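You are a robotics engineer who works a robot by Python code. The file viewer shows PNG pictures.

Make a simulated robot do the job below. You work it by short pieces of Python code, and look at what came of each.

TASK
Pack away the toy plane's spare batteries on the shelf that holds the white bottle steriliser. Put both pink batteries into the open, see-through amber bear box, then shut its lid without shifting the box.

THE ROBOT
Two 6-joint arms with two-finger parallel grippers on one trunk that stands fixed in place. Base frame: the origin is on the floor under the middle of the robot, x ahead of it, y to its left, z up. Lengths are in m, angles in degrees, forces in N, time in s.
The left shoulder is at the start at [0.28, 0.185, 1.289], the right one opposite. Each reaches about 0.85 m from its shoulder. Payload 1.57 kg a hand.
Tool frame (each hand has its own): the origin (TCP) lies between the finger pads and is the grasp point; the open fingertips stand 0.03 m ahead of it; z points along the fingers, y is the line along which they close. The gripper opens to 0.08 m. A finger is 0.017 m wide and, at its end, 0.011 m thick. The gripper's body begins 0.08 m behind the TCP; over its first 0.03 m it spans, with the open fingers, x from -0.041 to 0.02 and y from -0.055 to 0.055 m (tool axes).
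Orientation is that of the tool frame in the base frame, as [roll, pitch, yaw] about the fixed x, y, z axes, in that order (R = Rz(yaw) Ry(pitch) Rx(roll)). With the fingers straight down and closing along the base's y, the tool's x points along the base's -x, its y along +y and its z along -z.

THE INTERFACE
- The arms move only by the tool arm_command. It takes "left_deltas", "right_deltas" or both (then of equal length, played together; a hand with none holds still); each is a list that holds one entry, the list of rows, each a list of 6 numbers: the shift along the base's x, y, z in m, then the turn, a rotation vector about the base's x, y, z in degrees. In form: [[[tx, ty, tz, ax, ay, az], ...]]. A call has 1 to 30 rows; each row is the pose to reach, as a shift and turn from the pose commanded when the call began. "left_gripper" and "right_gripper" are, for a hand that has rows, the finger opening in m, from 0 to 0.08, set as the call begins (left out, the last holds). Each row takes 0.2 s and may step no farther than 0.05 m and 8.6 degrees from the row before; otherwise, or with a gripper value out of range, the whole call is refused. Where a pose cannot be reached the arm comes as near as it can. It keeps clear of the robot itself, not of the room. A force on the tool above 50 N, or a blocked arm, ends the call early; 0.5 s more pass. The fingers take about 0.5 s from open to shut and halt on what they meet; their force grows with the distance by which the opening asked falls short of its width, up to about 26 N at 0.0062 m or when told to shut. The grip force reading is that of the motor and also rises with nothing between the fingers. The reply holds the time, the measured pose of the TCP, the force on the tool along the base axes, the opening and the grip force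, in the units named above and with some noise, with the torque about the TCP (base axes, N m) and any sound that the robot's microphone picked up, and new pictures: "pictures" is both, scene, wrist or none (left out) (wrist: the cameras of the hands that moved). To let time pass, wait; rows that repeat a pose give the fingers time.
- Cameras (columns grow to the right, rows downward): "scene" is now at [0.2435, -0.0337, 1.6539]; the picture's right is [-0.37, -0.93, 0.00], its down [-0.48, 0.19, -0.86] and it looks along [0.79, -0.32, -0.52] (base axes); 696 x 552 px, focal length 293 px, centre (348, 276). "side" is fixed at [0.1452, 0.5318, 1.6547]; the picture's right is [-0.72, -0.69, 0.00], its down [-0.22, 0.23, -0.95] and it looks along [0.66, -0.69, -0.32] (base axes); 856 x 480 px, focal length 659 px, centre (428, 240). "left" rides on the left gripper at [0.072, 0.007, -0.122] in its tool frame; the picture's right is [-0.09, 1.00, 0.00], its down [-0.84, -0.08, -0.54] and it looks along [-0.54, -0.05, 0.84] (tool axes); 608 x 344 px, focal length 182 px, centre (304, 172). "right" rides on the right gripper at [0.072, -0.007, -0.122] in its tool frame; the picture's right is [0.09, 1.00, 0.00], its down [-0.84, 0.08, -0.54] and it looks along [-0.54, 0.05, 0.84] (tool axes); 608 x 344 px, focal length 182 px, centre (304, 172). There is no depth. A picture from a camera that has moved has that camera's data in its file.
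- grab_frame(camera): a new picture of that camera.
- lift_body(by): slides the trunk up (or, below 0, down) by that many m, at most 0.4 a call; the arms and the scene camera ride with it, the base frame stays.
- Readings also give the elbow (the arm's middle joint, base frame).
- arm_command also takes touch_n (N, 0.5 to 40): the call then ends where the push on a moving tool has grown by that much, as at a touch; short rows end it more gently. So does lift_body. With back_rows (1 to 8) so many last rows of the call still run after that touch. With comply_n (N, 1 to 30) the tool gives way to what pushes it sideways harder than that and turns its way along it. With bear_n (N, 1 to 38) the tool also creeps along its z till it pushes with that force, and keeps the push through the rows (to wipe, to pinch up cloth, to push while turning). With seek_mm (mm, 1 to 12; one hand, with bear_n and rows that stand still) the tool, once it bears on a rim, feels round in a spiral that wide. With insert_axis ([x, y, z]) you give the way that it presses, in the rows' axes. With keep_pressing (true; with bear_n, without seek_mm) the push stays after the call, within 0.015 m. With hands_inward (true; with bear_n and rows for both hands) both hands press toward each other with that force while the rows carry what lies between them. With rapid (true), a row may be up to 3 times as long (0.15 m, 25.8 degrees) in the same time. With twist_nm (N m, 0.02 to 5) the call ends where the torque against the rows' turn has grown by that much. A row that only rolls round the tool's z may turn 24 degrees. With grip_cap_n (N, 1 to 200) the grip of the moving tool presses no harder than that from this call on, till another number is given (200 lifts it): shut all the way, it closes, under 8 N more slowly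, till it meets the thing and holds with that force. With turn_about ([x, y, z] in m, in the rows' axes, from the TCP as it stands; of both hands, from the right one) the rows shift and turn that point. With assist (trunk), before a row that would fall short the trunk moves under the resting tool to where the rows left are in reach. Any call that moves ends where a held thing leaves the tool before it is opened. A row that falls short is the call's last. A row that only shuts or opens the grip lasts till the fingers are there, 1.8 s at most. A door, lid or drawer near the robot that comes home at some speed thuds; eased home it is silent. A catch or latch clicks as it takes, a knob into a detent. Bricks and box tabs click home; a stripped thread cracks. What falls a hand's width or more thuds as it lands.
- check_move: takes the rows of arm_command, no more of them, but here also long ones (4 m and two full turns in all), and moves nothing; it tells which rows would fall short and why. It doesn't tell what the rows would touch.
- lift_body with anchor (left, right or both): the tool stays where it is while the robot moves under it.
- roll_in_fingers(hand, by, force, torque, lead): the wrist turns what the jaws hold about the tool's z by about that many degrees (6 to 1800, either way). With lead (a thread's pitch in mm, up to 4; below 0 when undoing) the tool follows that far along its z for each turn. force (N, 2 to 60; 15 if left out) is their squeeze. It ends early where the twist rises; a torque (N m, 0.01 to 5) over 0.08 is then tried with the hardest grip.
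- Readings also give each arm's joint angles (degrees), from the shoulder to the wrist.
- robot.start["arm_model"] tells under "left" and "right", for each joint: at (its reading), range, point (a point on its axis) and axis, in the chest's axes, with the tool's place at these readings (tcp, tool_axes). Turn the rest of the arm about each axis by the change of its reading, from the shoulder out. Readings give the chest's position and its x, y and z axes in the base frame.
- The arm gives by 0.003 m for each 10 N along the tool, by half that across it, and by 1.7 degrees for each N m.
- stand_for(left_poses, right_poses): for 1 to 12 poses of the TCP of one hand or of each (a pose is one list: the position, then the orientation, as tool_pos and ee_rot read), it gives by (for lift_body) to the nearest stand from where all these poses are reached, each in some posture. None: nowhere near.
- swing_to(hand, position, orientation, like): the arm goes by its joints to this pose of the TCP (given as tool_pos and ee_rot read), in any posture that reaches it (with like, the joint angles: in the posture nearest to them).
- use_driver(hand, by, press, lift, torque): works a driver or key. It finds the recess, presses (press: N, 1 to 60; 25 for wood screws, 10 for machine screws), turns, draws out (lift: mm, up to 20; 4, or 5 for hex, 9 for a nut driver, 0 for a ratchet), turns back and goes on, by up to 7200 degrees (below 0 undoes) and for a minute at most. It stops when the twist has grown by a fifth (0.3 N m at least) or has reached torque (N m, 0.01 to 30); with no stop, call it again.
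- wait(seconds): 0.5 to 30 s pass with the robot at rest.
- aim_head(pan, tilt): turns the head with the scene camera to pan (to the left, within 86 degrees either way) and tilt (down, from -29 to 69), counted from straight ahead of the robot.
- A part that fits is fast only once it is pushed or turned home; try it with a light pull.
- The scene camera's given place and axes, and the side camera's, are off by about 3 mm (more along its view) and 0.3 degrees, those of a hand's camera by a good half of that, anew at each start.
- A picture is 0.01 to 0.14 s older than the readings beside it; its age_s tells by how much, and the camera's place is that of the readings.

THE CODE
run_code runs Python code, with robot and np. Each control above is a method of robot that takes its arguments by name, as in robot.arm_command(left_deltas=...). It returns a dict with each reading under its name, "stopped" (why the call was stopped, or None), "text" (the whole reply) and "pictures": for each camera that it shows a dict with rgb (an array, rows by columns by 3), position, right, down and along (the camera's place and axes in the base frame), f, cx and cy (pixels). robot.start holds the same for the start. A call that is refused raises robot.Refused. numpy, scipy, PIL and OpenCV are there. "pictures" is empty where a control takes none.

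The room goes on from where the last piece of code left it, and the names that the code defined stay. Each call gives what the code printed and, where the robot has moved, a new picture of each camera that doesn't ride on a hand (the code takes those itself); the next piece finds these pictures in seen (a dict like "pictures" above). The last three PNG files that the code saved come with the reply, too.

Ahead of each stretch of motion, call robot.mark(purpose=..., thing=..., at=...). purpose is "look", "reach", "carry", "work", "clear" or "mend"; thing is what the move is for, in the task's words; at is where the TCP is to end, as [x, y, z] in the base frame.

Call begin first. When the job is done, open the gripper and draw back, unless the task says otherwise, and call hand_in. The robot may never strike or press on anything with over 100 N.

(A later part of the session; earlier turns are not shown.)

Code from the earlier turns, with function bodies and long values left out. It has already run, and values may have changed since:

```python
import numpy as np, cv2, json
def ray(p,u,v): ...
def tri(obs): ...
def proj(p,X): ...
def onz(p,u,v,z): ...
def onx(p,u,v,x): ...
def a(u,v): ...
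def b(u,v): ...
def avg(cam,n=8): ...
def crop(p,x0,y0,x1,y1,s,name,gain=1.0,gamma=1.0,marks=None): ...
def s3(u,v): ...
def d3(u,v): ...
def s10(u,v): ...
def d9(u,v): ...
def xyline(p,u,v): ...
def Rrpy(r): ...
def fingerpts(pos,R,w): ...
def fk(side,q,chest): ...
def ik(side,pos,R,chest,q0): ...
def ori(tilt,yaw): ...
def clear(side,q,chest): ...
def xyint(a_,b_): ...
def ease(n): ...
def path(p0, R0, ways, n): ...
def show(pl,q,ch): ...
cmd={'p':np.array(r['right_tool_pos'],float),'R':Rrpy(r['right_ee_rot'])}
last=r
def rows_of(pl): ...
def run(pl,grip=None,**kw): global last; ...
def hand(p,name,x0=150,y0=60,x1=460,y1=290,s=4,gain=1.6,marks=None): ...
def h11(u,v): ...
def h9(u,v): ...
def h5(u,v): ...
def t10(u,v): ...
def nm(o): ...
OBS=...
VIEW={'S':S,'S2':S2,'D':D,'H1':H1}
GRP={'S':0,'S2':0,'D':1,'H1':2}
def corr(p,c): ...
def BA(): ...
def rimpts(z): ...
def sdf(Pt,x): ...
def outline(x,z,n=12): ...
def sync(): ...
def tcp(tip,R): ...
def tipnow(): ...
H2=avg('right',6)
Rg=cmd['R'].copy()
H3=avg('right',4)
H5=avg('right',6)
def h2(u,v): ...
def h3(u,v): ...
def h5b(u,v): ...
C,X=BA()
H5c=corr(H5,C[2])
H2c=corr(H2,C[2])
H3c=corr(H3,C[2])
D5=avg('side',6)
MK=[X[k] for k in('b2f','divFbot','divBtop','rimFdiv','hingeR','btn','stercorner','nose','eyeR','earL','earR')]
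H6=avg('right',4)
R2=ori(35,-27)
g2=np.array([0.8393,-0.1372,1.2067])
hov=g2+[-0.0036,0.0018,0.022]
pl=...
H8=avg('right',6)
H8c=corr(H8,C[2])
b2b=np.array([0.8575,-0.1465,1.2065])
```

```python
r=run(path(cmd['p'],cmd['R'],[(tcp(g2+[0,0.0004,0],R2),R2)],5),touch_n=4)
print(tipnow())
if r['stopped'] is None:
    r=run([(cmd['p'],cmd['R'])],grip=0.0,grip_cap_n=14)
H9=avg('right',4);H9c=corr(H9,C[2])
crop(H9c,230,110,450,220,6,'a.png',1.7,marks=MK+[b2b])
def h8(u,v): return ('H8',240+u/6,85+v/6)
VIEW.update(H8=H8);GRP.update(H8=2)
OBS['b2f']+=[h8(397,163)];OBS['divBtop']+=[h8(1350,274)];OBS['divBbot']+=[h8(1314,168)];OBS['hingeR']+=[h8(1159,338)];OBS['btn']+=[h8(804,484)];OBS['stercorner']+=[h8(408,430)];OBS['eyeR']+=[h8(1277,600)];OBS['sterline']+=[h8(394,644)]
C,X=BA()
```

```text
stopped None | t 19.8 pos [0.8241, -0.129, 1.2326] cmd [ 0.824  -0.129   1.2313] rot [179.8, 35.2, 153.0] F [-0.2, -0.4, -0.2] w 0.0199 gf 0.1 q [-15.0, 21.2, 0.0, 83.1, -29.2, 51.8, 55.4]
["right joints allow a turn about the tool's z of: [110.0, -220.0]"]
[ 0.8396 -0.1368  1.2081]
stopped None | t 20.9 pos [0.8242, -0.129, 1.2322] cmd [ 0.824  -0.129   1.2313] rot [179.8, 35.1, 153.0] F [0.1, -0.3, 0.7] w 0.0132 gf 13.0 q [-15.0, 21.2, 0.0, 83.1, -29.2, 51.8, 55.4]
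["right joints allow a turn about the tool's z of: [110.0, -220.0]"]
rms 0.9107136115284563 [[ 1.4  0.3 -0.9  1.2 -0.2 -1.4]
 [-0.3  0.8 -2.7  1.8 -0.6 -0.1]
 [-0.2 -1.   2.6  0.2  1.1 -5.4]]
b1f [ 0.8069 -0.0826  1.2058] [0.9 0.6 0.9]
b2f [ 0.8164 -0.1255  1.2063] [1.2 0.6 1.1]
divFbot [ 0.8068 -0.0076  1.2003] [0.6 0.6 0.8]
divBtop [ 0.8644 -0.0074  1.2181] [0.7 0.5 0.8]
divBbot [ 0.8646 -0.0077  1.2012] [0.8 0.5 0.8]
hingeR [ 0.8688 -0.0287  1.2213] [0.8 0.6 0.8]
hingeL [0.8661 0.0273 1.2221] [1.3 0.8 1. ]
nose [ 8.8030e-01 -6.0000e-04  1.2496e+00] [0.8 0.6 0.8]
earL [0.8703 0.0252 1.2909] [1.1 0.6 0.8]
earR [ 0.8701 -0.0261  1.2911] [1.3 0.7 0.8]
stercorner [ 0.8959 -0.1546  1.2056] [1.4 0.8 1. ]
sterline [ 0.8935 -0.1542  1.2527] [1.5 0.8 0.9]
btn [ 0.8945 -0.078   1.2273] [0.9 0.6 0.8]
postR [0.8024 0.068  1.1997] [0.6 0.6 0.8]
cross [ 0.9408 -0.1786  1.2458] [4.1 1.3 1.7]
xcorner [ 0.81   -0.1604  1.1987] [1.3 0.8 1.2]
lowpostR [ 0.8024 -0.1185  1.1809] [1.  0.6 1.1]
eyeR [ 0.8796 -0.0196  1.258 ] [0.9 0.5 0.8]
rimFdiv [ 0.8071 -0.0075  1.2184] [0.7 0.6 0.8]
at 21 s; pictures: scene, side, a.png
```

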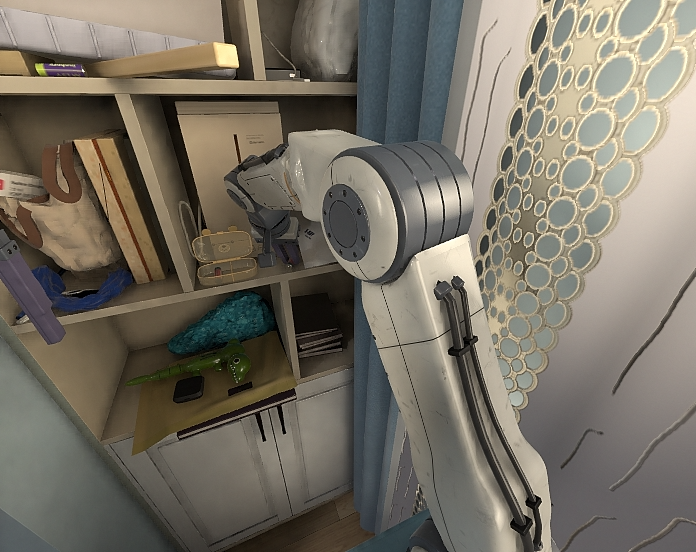

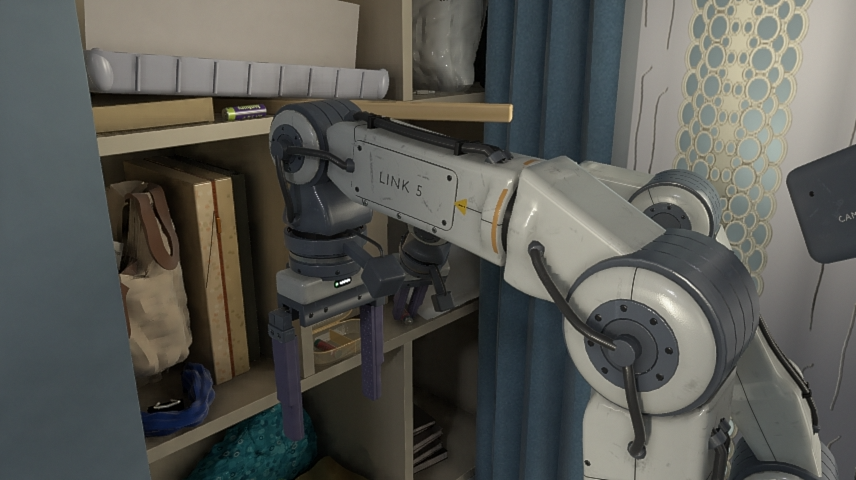

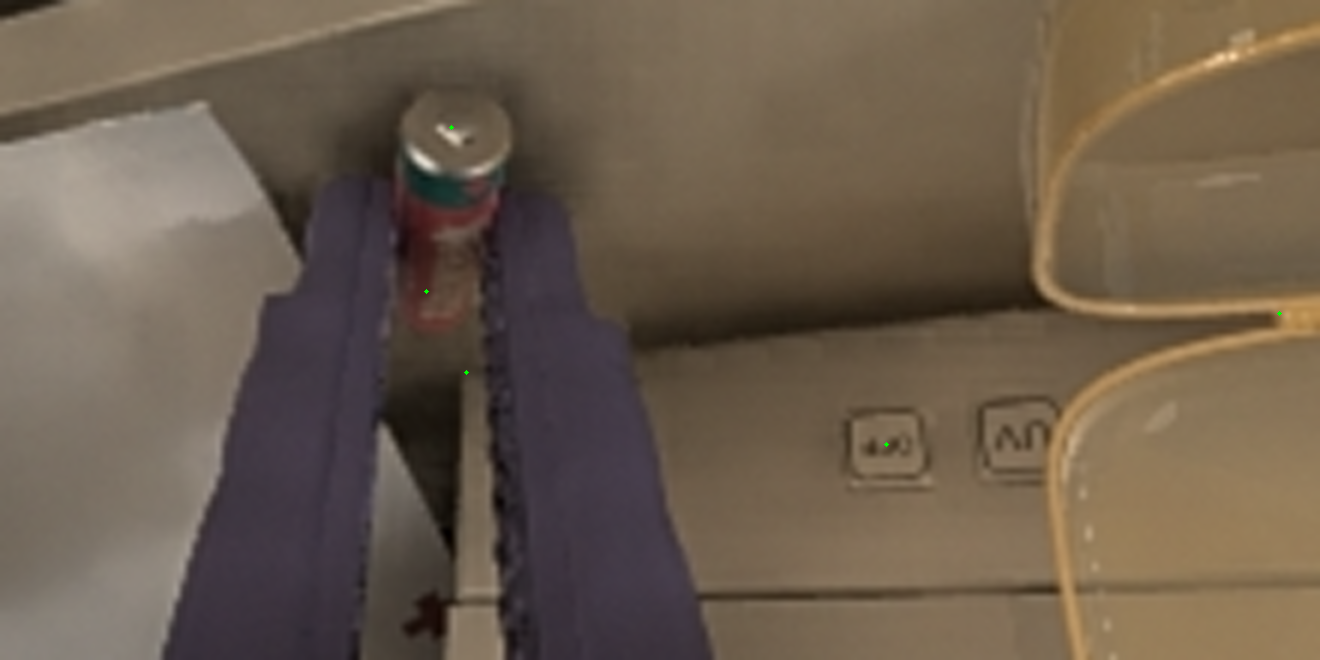

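```python
Rg=ori(35,0)
robot.mark(purpose="carry",thing="second pink battery",at=list(map(float,tcp([0.8375,-0.0312,1.21],Rg))))
pl=path(cmd['p'],cmd['R'],[tcp([0.832,-0.136,1.262],R2),tcp([0.830,-0.125,1.245],R2),tcp([0.830,-0.0312,1.258],Rg),(tcp([0.8372,-0.0312,1.235],Rg),Rg)],10)
print([ (p+0.03*R[:,2]).round(3).tolist() for p,R in pl])
r=run(pl);print(tipnow())
MK=[X[k] for k in('divFbot','divBtop','rimFdiv','hingeR','btn','stercorner','nose','eyeR','earL','earR')]
H10=avg('right',6);H10c=corr(H10,C[2])
pp,RR=np.array(r['right_tool_pos']),Rrpy(r['right_ee_rot'])
foot=[[x,tipnow()[1]+y,1.2205] for x in (0.818,0.83,0.845) for y in (-0.02,0.02)]+[[x,tipnow()[1]+y,1.2205] for x in (0.8105,0.861) for y in (-0.007,0.007)]
crop(H10c,230,85,420,225,7,'a.png',1.7,marks=MK+foot)
```

```text
[[0.839, -0.137, 1.21], [0.838, -0.135, 1.22], [0.836, -0.131, 1.235], [0.833, -0.117, 1.246], [0.832, -0.096, 1.25], [0.832, -0.075, 1.25], [0.833, -0.056, 1.248], [0.834, -0.041, 1.244], [0.836, -0.032, 1.238], [0.837, -0.031, 1.235]]
stopped None | t 23.6 pos [0.8203, -0.031, 1.26] cmd [ 0.82   -0.0312  1.2596] rot [179.6, 35.2, 179.7] F [0.3, 0.0, -0.1] w 0.0132 gf 12.6 q [-20.5, 19.8, 0.0, 79.7, -15.5, 48.1, 27.7]
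["right joints allow a turn about the tool's z of: [140.0, -200.0]"]
[ 0.8376 -0.0309  1.2355]
at 24 s; pictures: scene, side, a.png
```

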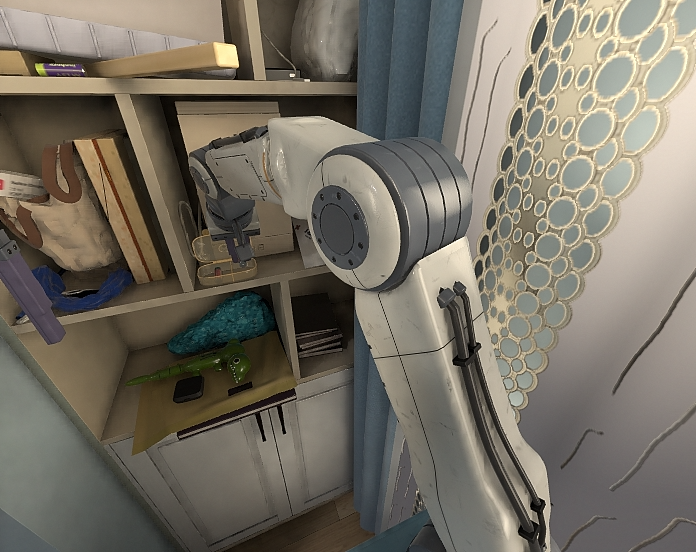

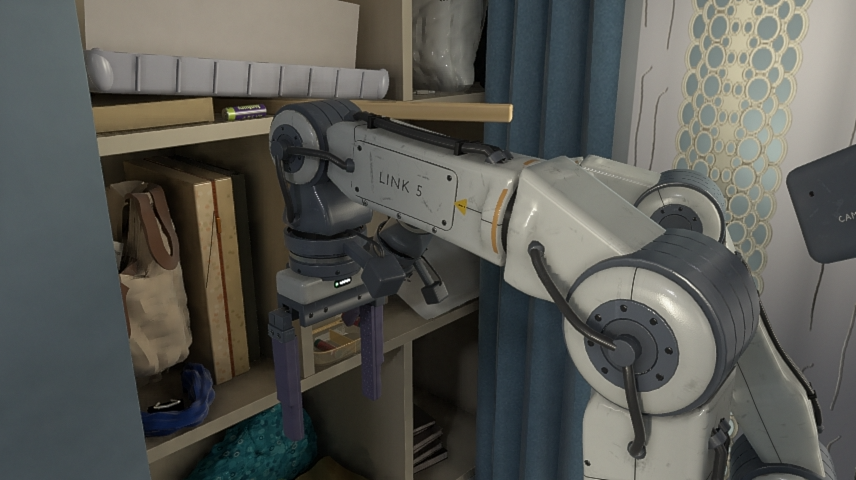

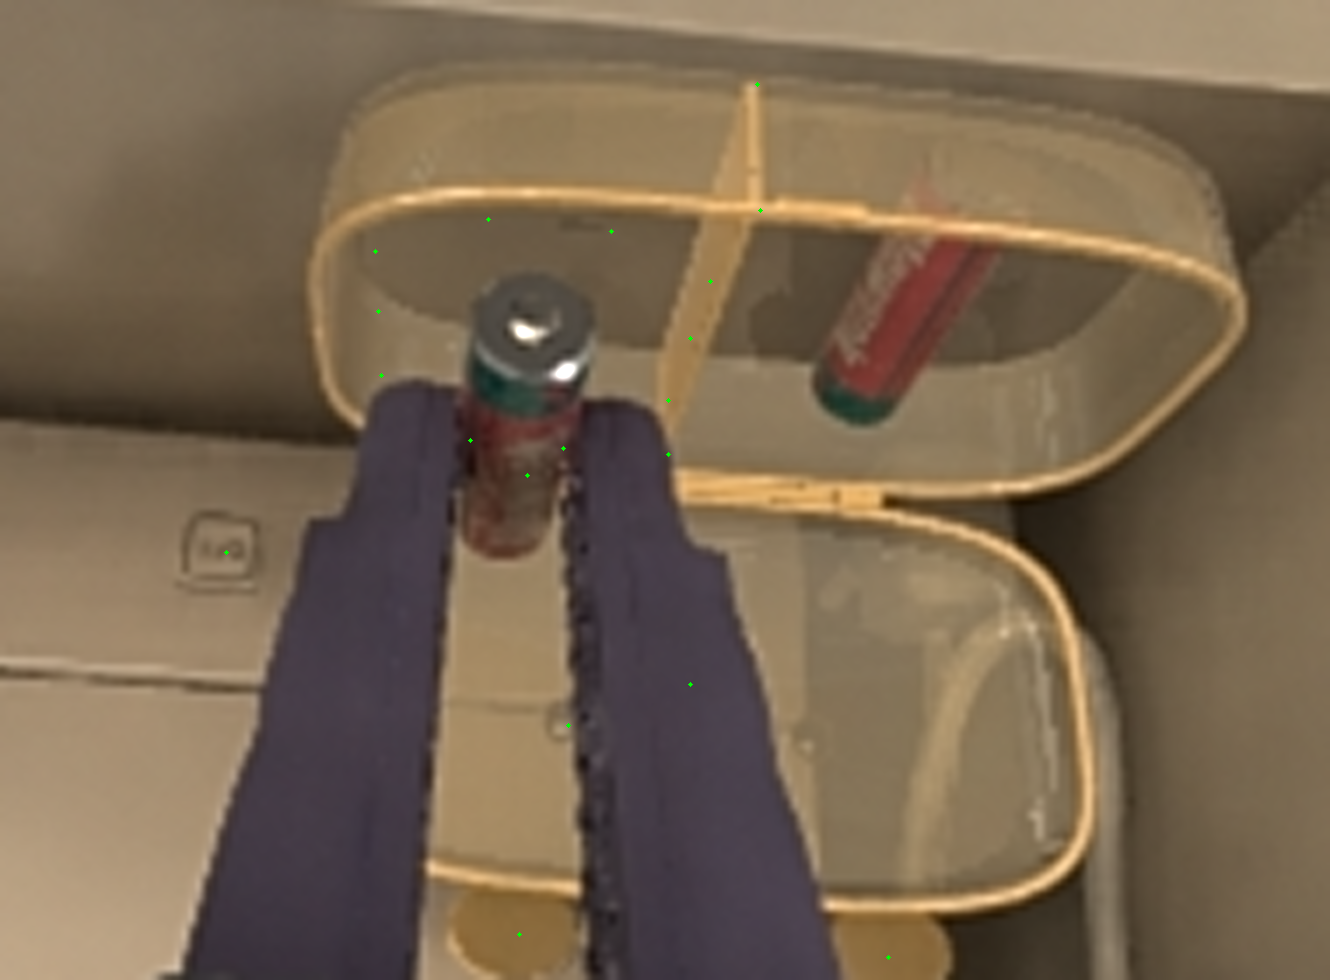

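```python
r=run(path(cmd['p'],cmd['R'],[(tcp([0.8378,-0.0327,1.2100],Rg),Rg)],5),touch_n=3)
print(tipnow())
H11=avg('right',4);crop(corr(H11,C[2]),240,105,430,240,7,'a.png',1.7,marks=MK)
if tipnow()[2]<1.2125:
    robot.mark(purpose="clear",thing="second pink battery",at=list(map(float,tcp([0.83,-0.0325,1.245],Rg))))
    r=run([(cmd['p'],cmd['R'])],grip=0.0185)
    H12=avg('right',4);crop(corr(H12,C[2]),240,105,430,240,7,'b.png',1.7,marks=MK)
```

```text
stopped None | t 25.2 pos [0.8208, -0.0327, 1.2352] cmd [ 0.8206 -0.0327  1.2346] rot [179.6, 35.2, 179.7] F [-0.2, -0.4, -0.7] w 0.0132 gf 12.6 q [-20.2, 20.2, 0.0, 84.0, -16.7, 43.5, 29.2]
["right joints allow a turn about the tool's z of: [140.0, -200.0]"]
[ 0.8381 -0.0326  1.2107]
stopped None | t 25.8 pos [0.8206, -0.034, 1.2337] cmd [ 0.8206 -0.0327  1.2346] rot [179.6, 35.2, 179.7] F [0.0, 0.1, -0.3] w 0.0181 gf 0.1 q [-20.3, 20.1, 0.0, 84.2, -16.8, 43.4, 29.4]
["right joints allow a turn about the tool's z of: [140.0, -200.0]"]
at 26 s; pictures: scene, side, a.png, b.png
```

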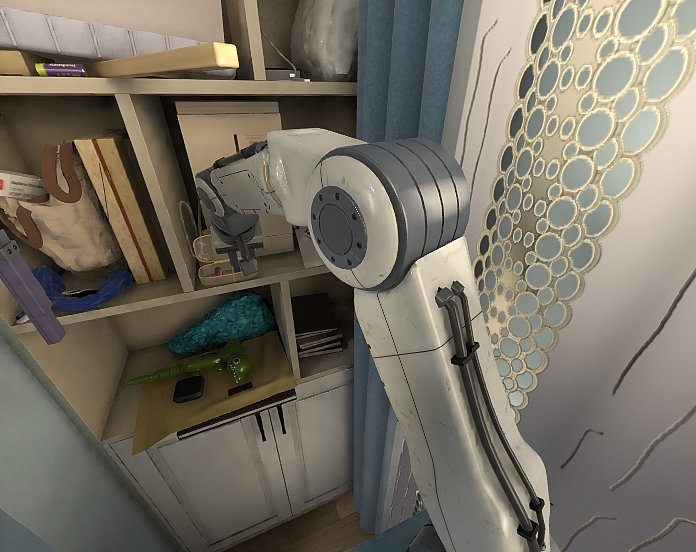

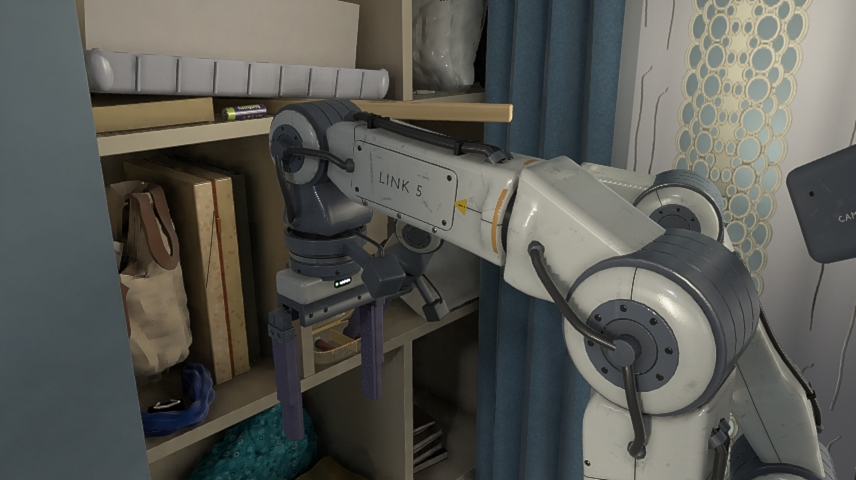

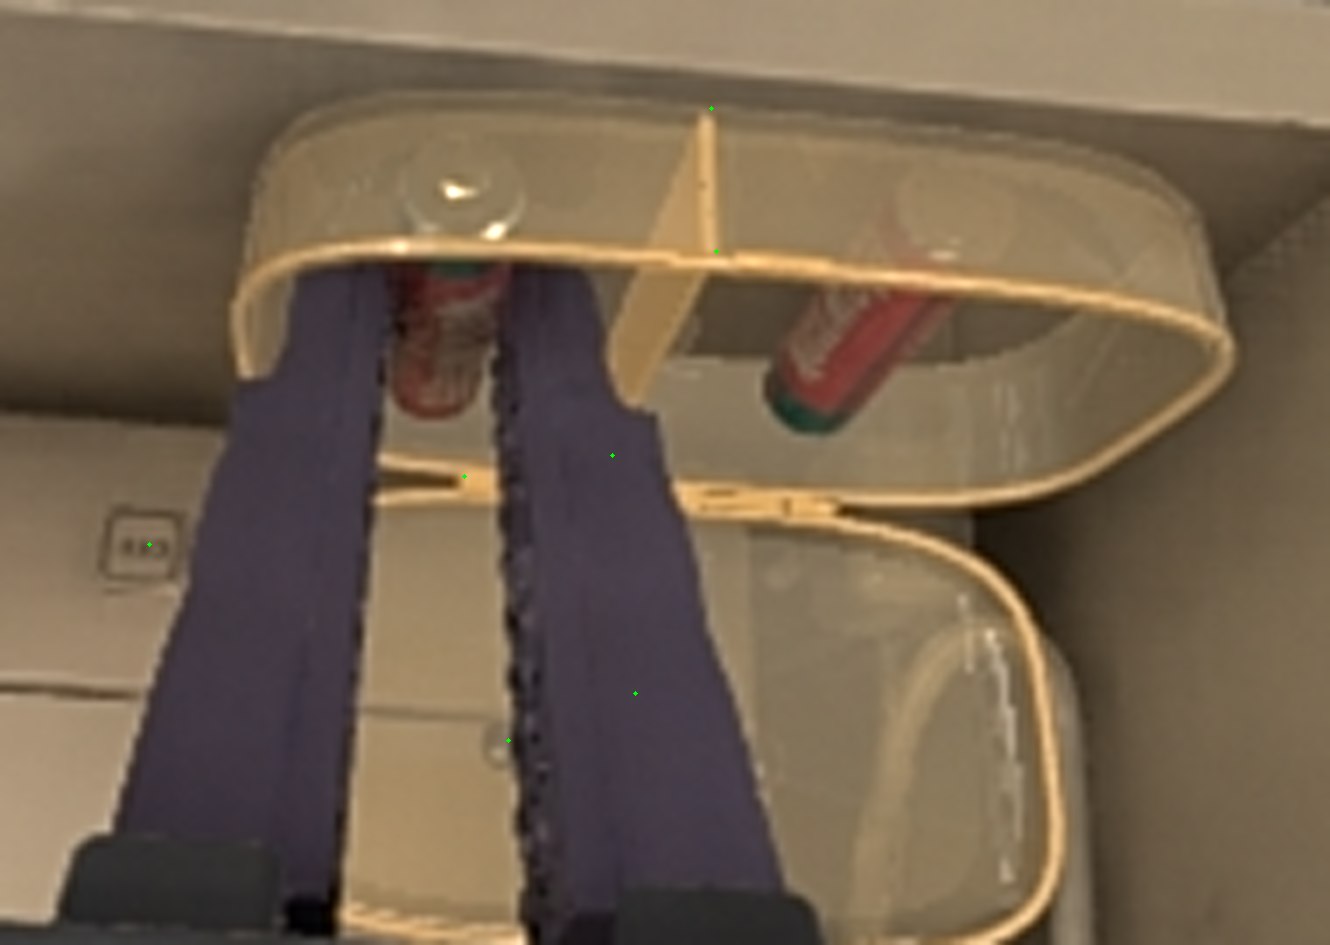

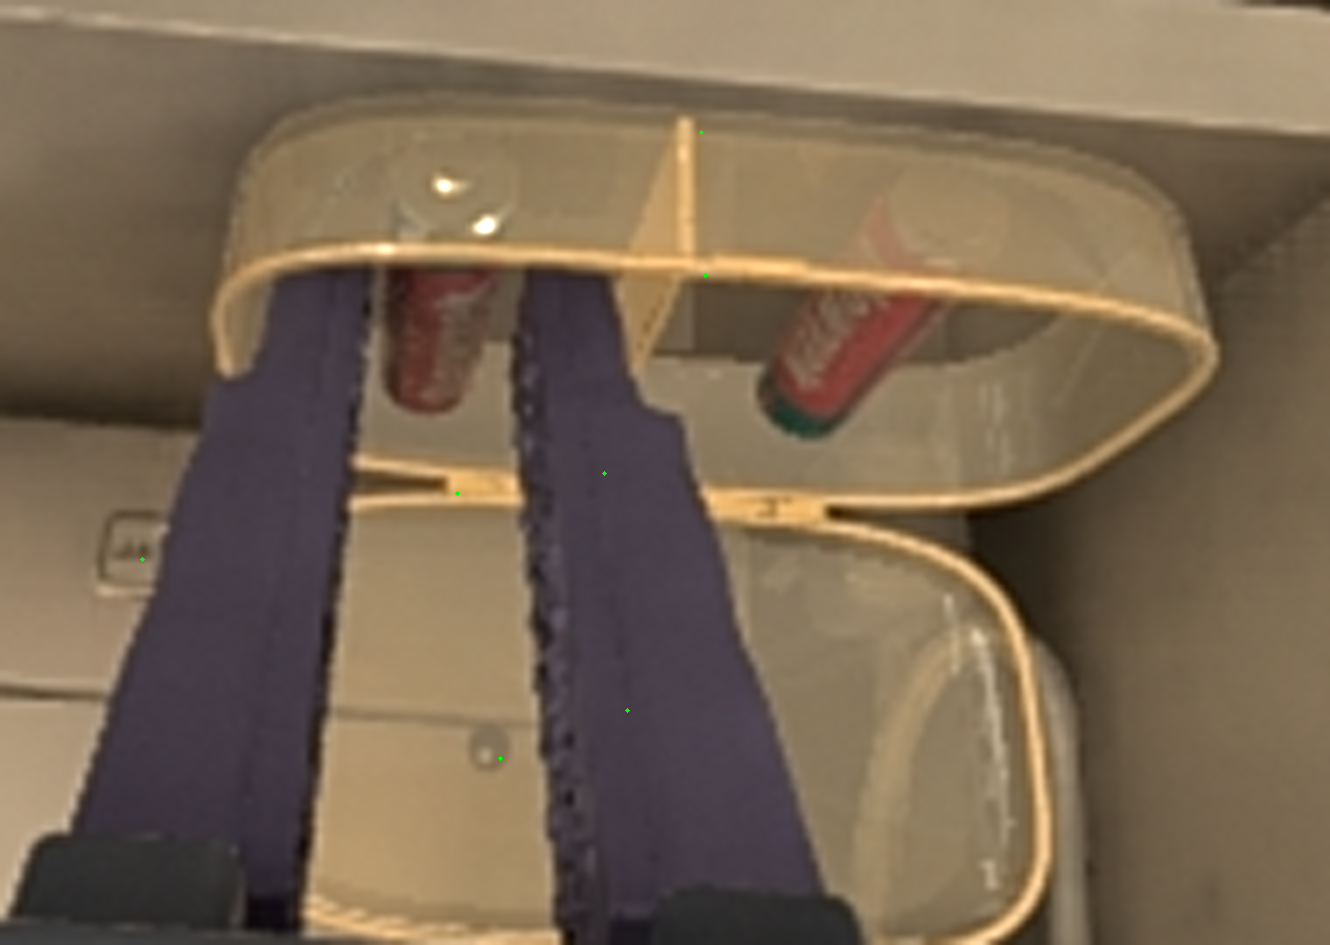

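```python
r=run(path(cmd['p'],cmd['R'],[tcp([0.839,-0.0305,1.22],Rg),(tcp([0.837,-0.0305,1.243],Rg),Rg)],4))
RL=ori(47,0)
def lc(c,R): return np.array(c)-R@np.array([0.0085,0,0.03])   # TCP for the fingertips' lower edge at c
def lcnow(): return (np.array(last['right_tool_pos'])+Rrpy(last['right_ee_rot'])@np.array([0.0085,0,0.03])).round(4)
robot.mark(purpose="reach",thing="lid of the bear box",at=list(map(float,lc([0.878,-0.001,1.294],RL))))
pl=path(cmd['p'],cmd['R'],[lc([0.828,-0.006,1.305],RL),(lc([0.868,-0.001,1.304],RL),RL)],7)
show(pl,np.array(last['right_joint angles']),np.array(last['chest position']))
print([ (p+R@np.array([0.0085,0,0.03])).round(3).tolist() for p,R in pl])
r=run(pl,grip=0.040);print(lcnow())
H13=avg('right',6);H13c=corr(H13,C[2])
crop(H13c,210,10,410,190,6,'a.png',1.5,marks=MK)
D13=avg('side',6);crop(D13,300,265,430,375,9,'b.png',1.8)
S13=avg('scene',6);crop(S13,185,215,315,300,10,'c.png',1.6)
```

```text
stopped None | t 27.1 pos [0.82, -0.0307, 1.2684] cmd [ 0.8198 -0.0305  1.2676] rot [179.6, 35.2, 179.7] F [-0.6, -0.9, 0.0] w 0.0181 gf 0.1 q [-20.5, 19.8, 0.0, 78.2, -15.2, 49.6, 27.3]
["right joints allow a turn about the tool's z of: [140.0, -200.0]"]
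[ 0.819 -0.029  1.272] [-21.  20.   0.  78. -16.  50.  28.] 0.0 0.077 [ 0.688 -0.029  1.455]
[ 0.819 -0.024  1.284] [-22.  19.   0.  78. -17.  50.  29.] 0.0 0.072 [ 0.682 -0.024  1.463]
[ 0.819 -0.018  1.3  ] [-23.  18.   0.  76. -19.  50.  31.] 0.0 0.065 [ 0.675 -0.018  1.473]
[ 0.824 -0.011  1.316] [-24.  18.   0.  74. -21.  50.  32.] 0.0 0.059 [ 0.673 -0.011  1.483]
[ 0.835 -0.005  1.327] [-24.  20.   0.  71. -23.  49.  33.] 0.0 0.057 [ 0.677 -0.005  1.487]
[ 0.847 -0.002  1.331] [-24.  21.   0.  69. -24.  48.  34.] 0.0 0.059 [ 0.684 -0.002  1.486]
[ 8.520e-01 -1.000e-03  1.331e+00] [-24.  22.   0.  69. -24.  48.  34.] 0.0 0.061 [ 6.870e-01 -1.000e-03  1.484e+00]
[[0.83, -0.029, 1.243], [0.83, -0.024, 1.255], [0.832, -0.018, 1.271], [0.838, -0.011, 1.288], [0.85, -0.005, 1.3], [0.863, -0.002, 1.304], [0.868, -0.001, 1.304]]
stopped None | t 29.0 pos [0.8524, -0.0023, 1.3319] cmd [ 8.5190e-01 -1.0000e-03  1.3307e+00] rot [179.6, 47.0, 179.6] F [1.0, -0.2, -0.1] w 0.0401 gf 0.2 q [-24.2, 21.7, 0.0, 68.7, -23.7, 47.8, 33.8]
["right joints allow a turn about the tool's z of: [140.0, -200.0]"]
[ 0.8685 -0.0022  1.3052]
at 29 s; pictures: scene, side, a.png, b.png, c.png
```

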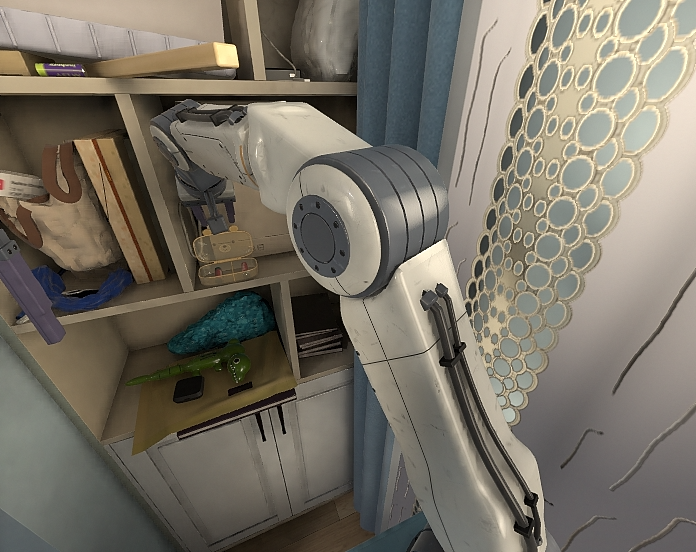

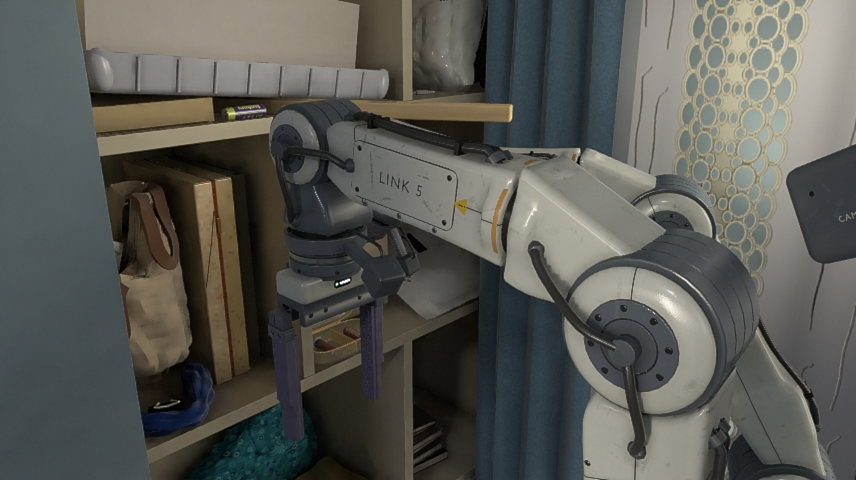

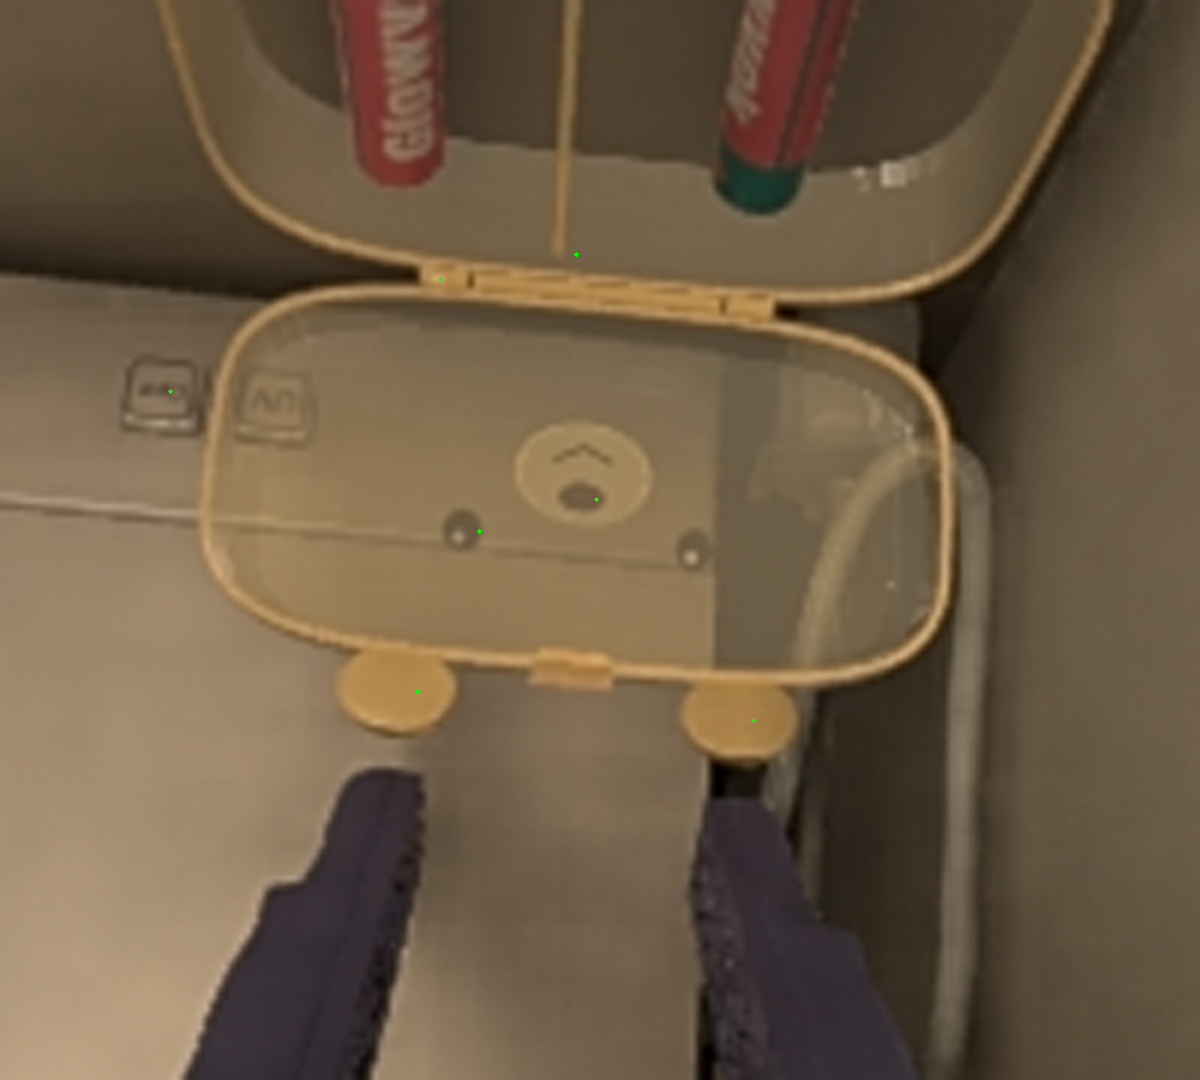

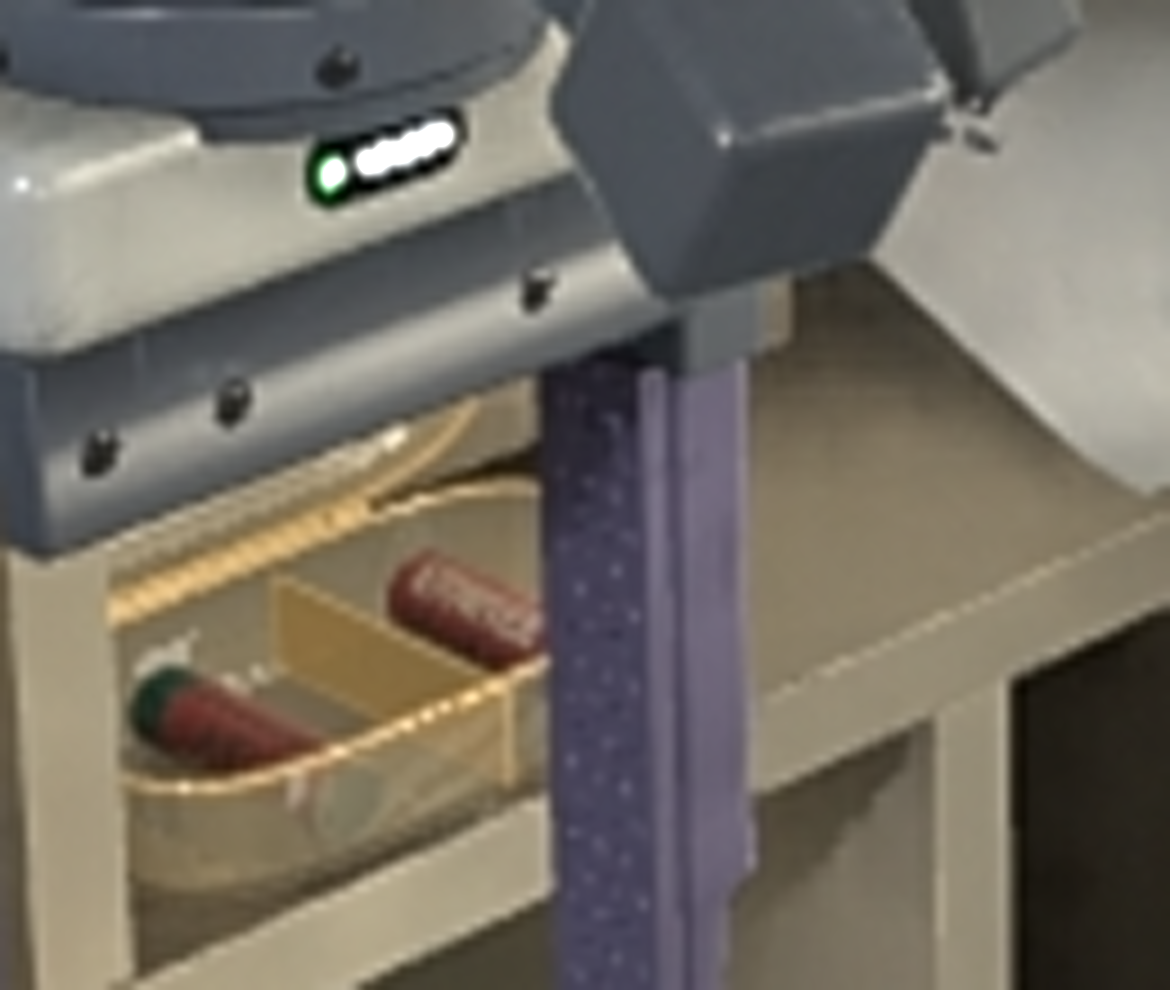

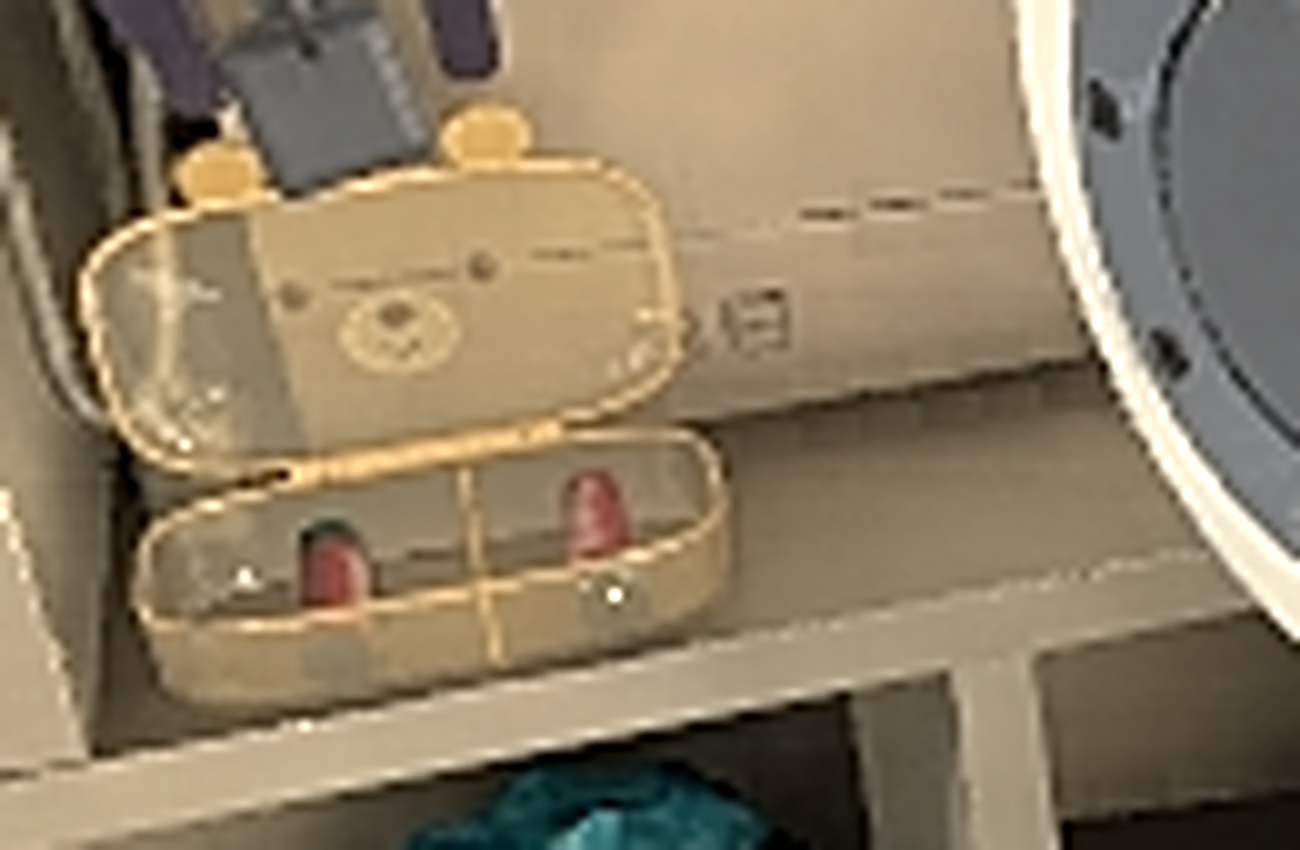

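```python
yL=-0.001
pl=[(lc([x,yL,z],RL),RL) for x,z in [(0.872,1.3028),(0.876,1.3005),(0.8785,1.297),(0.8788,1.2942)]]
r=run(pl,touch_n=3);print(lcnow())
H14=avg('right',4);H14c=corr(H14,C[2])
crop(H14c,210,20,410,190,6,'a.png',1.5,marks=MK)
```

```text
stopped None | t 30.3 pos [0.8633, -0.0033, 1.3217] cmd [ 8.6270e-01 -1.0000e-03  1.3209e+00] rot [179.7, 47.0, 179.7] F [-0.2, -1.0, -0.5] w 0.0401 gf 0.1 q [-23.7, 23.7, 0.0, 67.9, -23.7, 46.5, 33.7]
["right joints allow a turn about the tool's z of: [140.0, -200.0]"]
[ 0.8794 -0.0032  1.295 ]
at 30 s; pictures: scene, side, a.png
```

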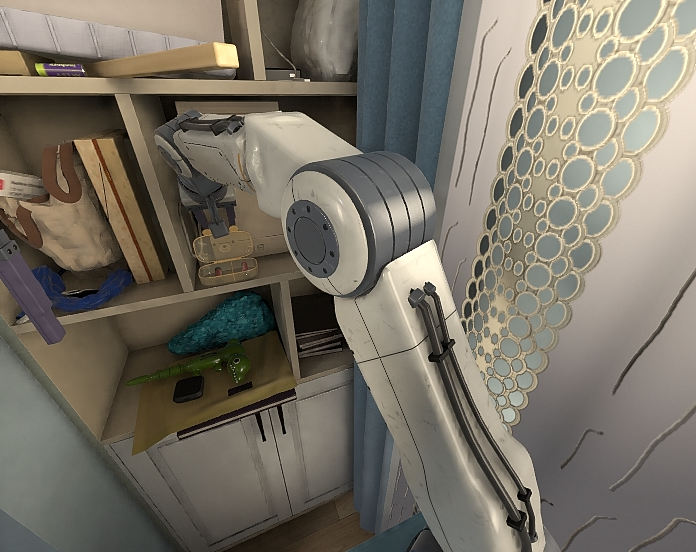

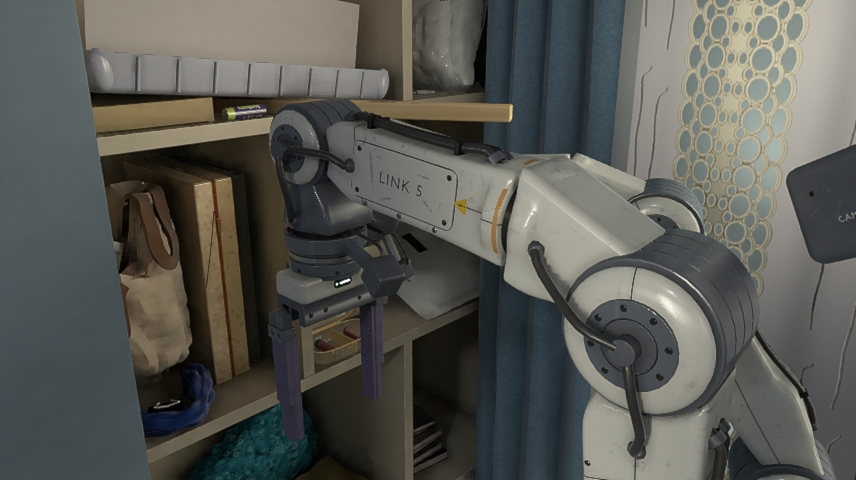

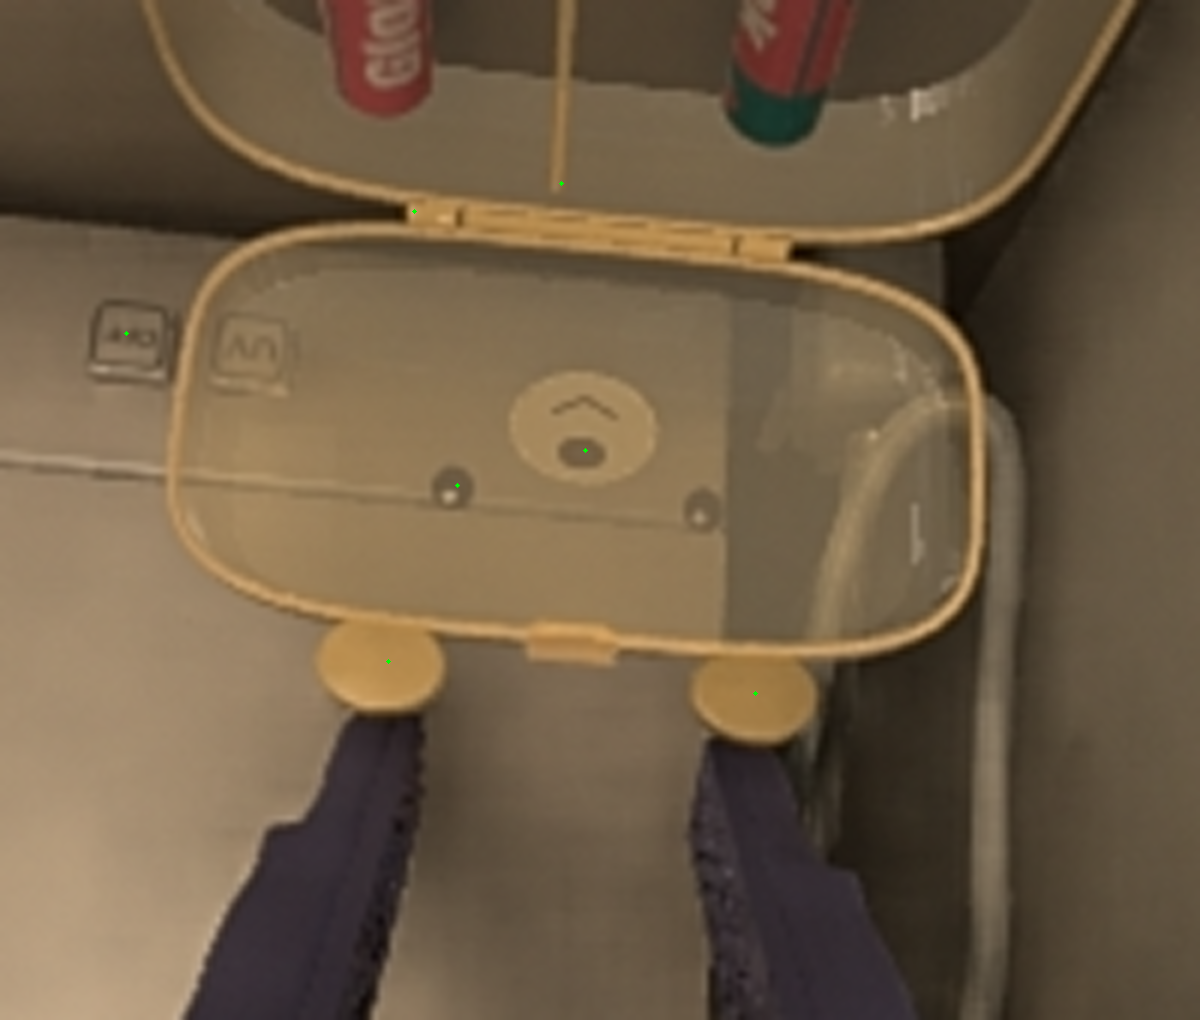

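```python
HG=np.array([0.8680,yL,1.2210])
def arc(phi,rad): return HG+rad*np.array([-np.sin(np.radians(phi)),0,np.cos(np.radians(phi))])
robot.mark(purpose="work",thing="lid of the bear box",at=list(map(float,lc(arc(40,0.0705),RL))))
pl=[(lc(arc(ph,rad),RL),RL) for ph,rad in [(-6,0.0732),(-1,0.072),(5,0.0712),(12,0.0707),(20,0.0705),(28,0.0705),(35,0.0705),(40,0.0705)]]
r=run(pl,touch_n=4);print(lcnow())
H15=avg('right',4);H15c=corr(H15,C[2])
crop(H15c,210,10,410,190,6,'a.png',1.5,marks=MK)
S15=avg('scene',4);crop(S15,185,215,315,300,10,'c.png',1.6)
D15=avg('side',4);crop(D15,300,265,430,375,9,'b.png',1.8)
```

```text
stopped None | t 33.3 pos [0.807, -0.0018, 1.3015] cmd [ 8.0650e-01 -1.0000e-03  1.3017e+00] rot [179.7, 47.0, 179.7] F [0.3, -0.4, -0.4] w 0.0401 gf 0.0 q [-26.8, 13.8, 0.0, 86.3, -30.5, 40.3, 43.5]
["right joints allow a turn about the tool's z of: [130.0, -210.0]"]
[ 0.8231 -0.0017  1.2748]
at 33 s; pictures: scene, side, a.png, c.png, b.png
```

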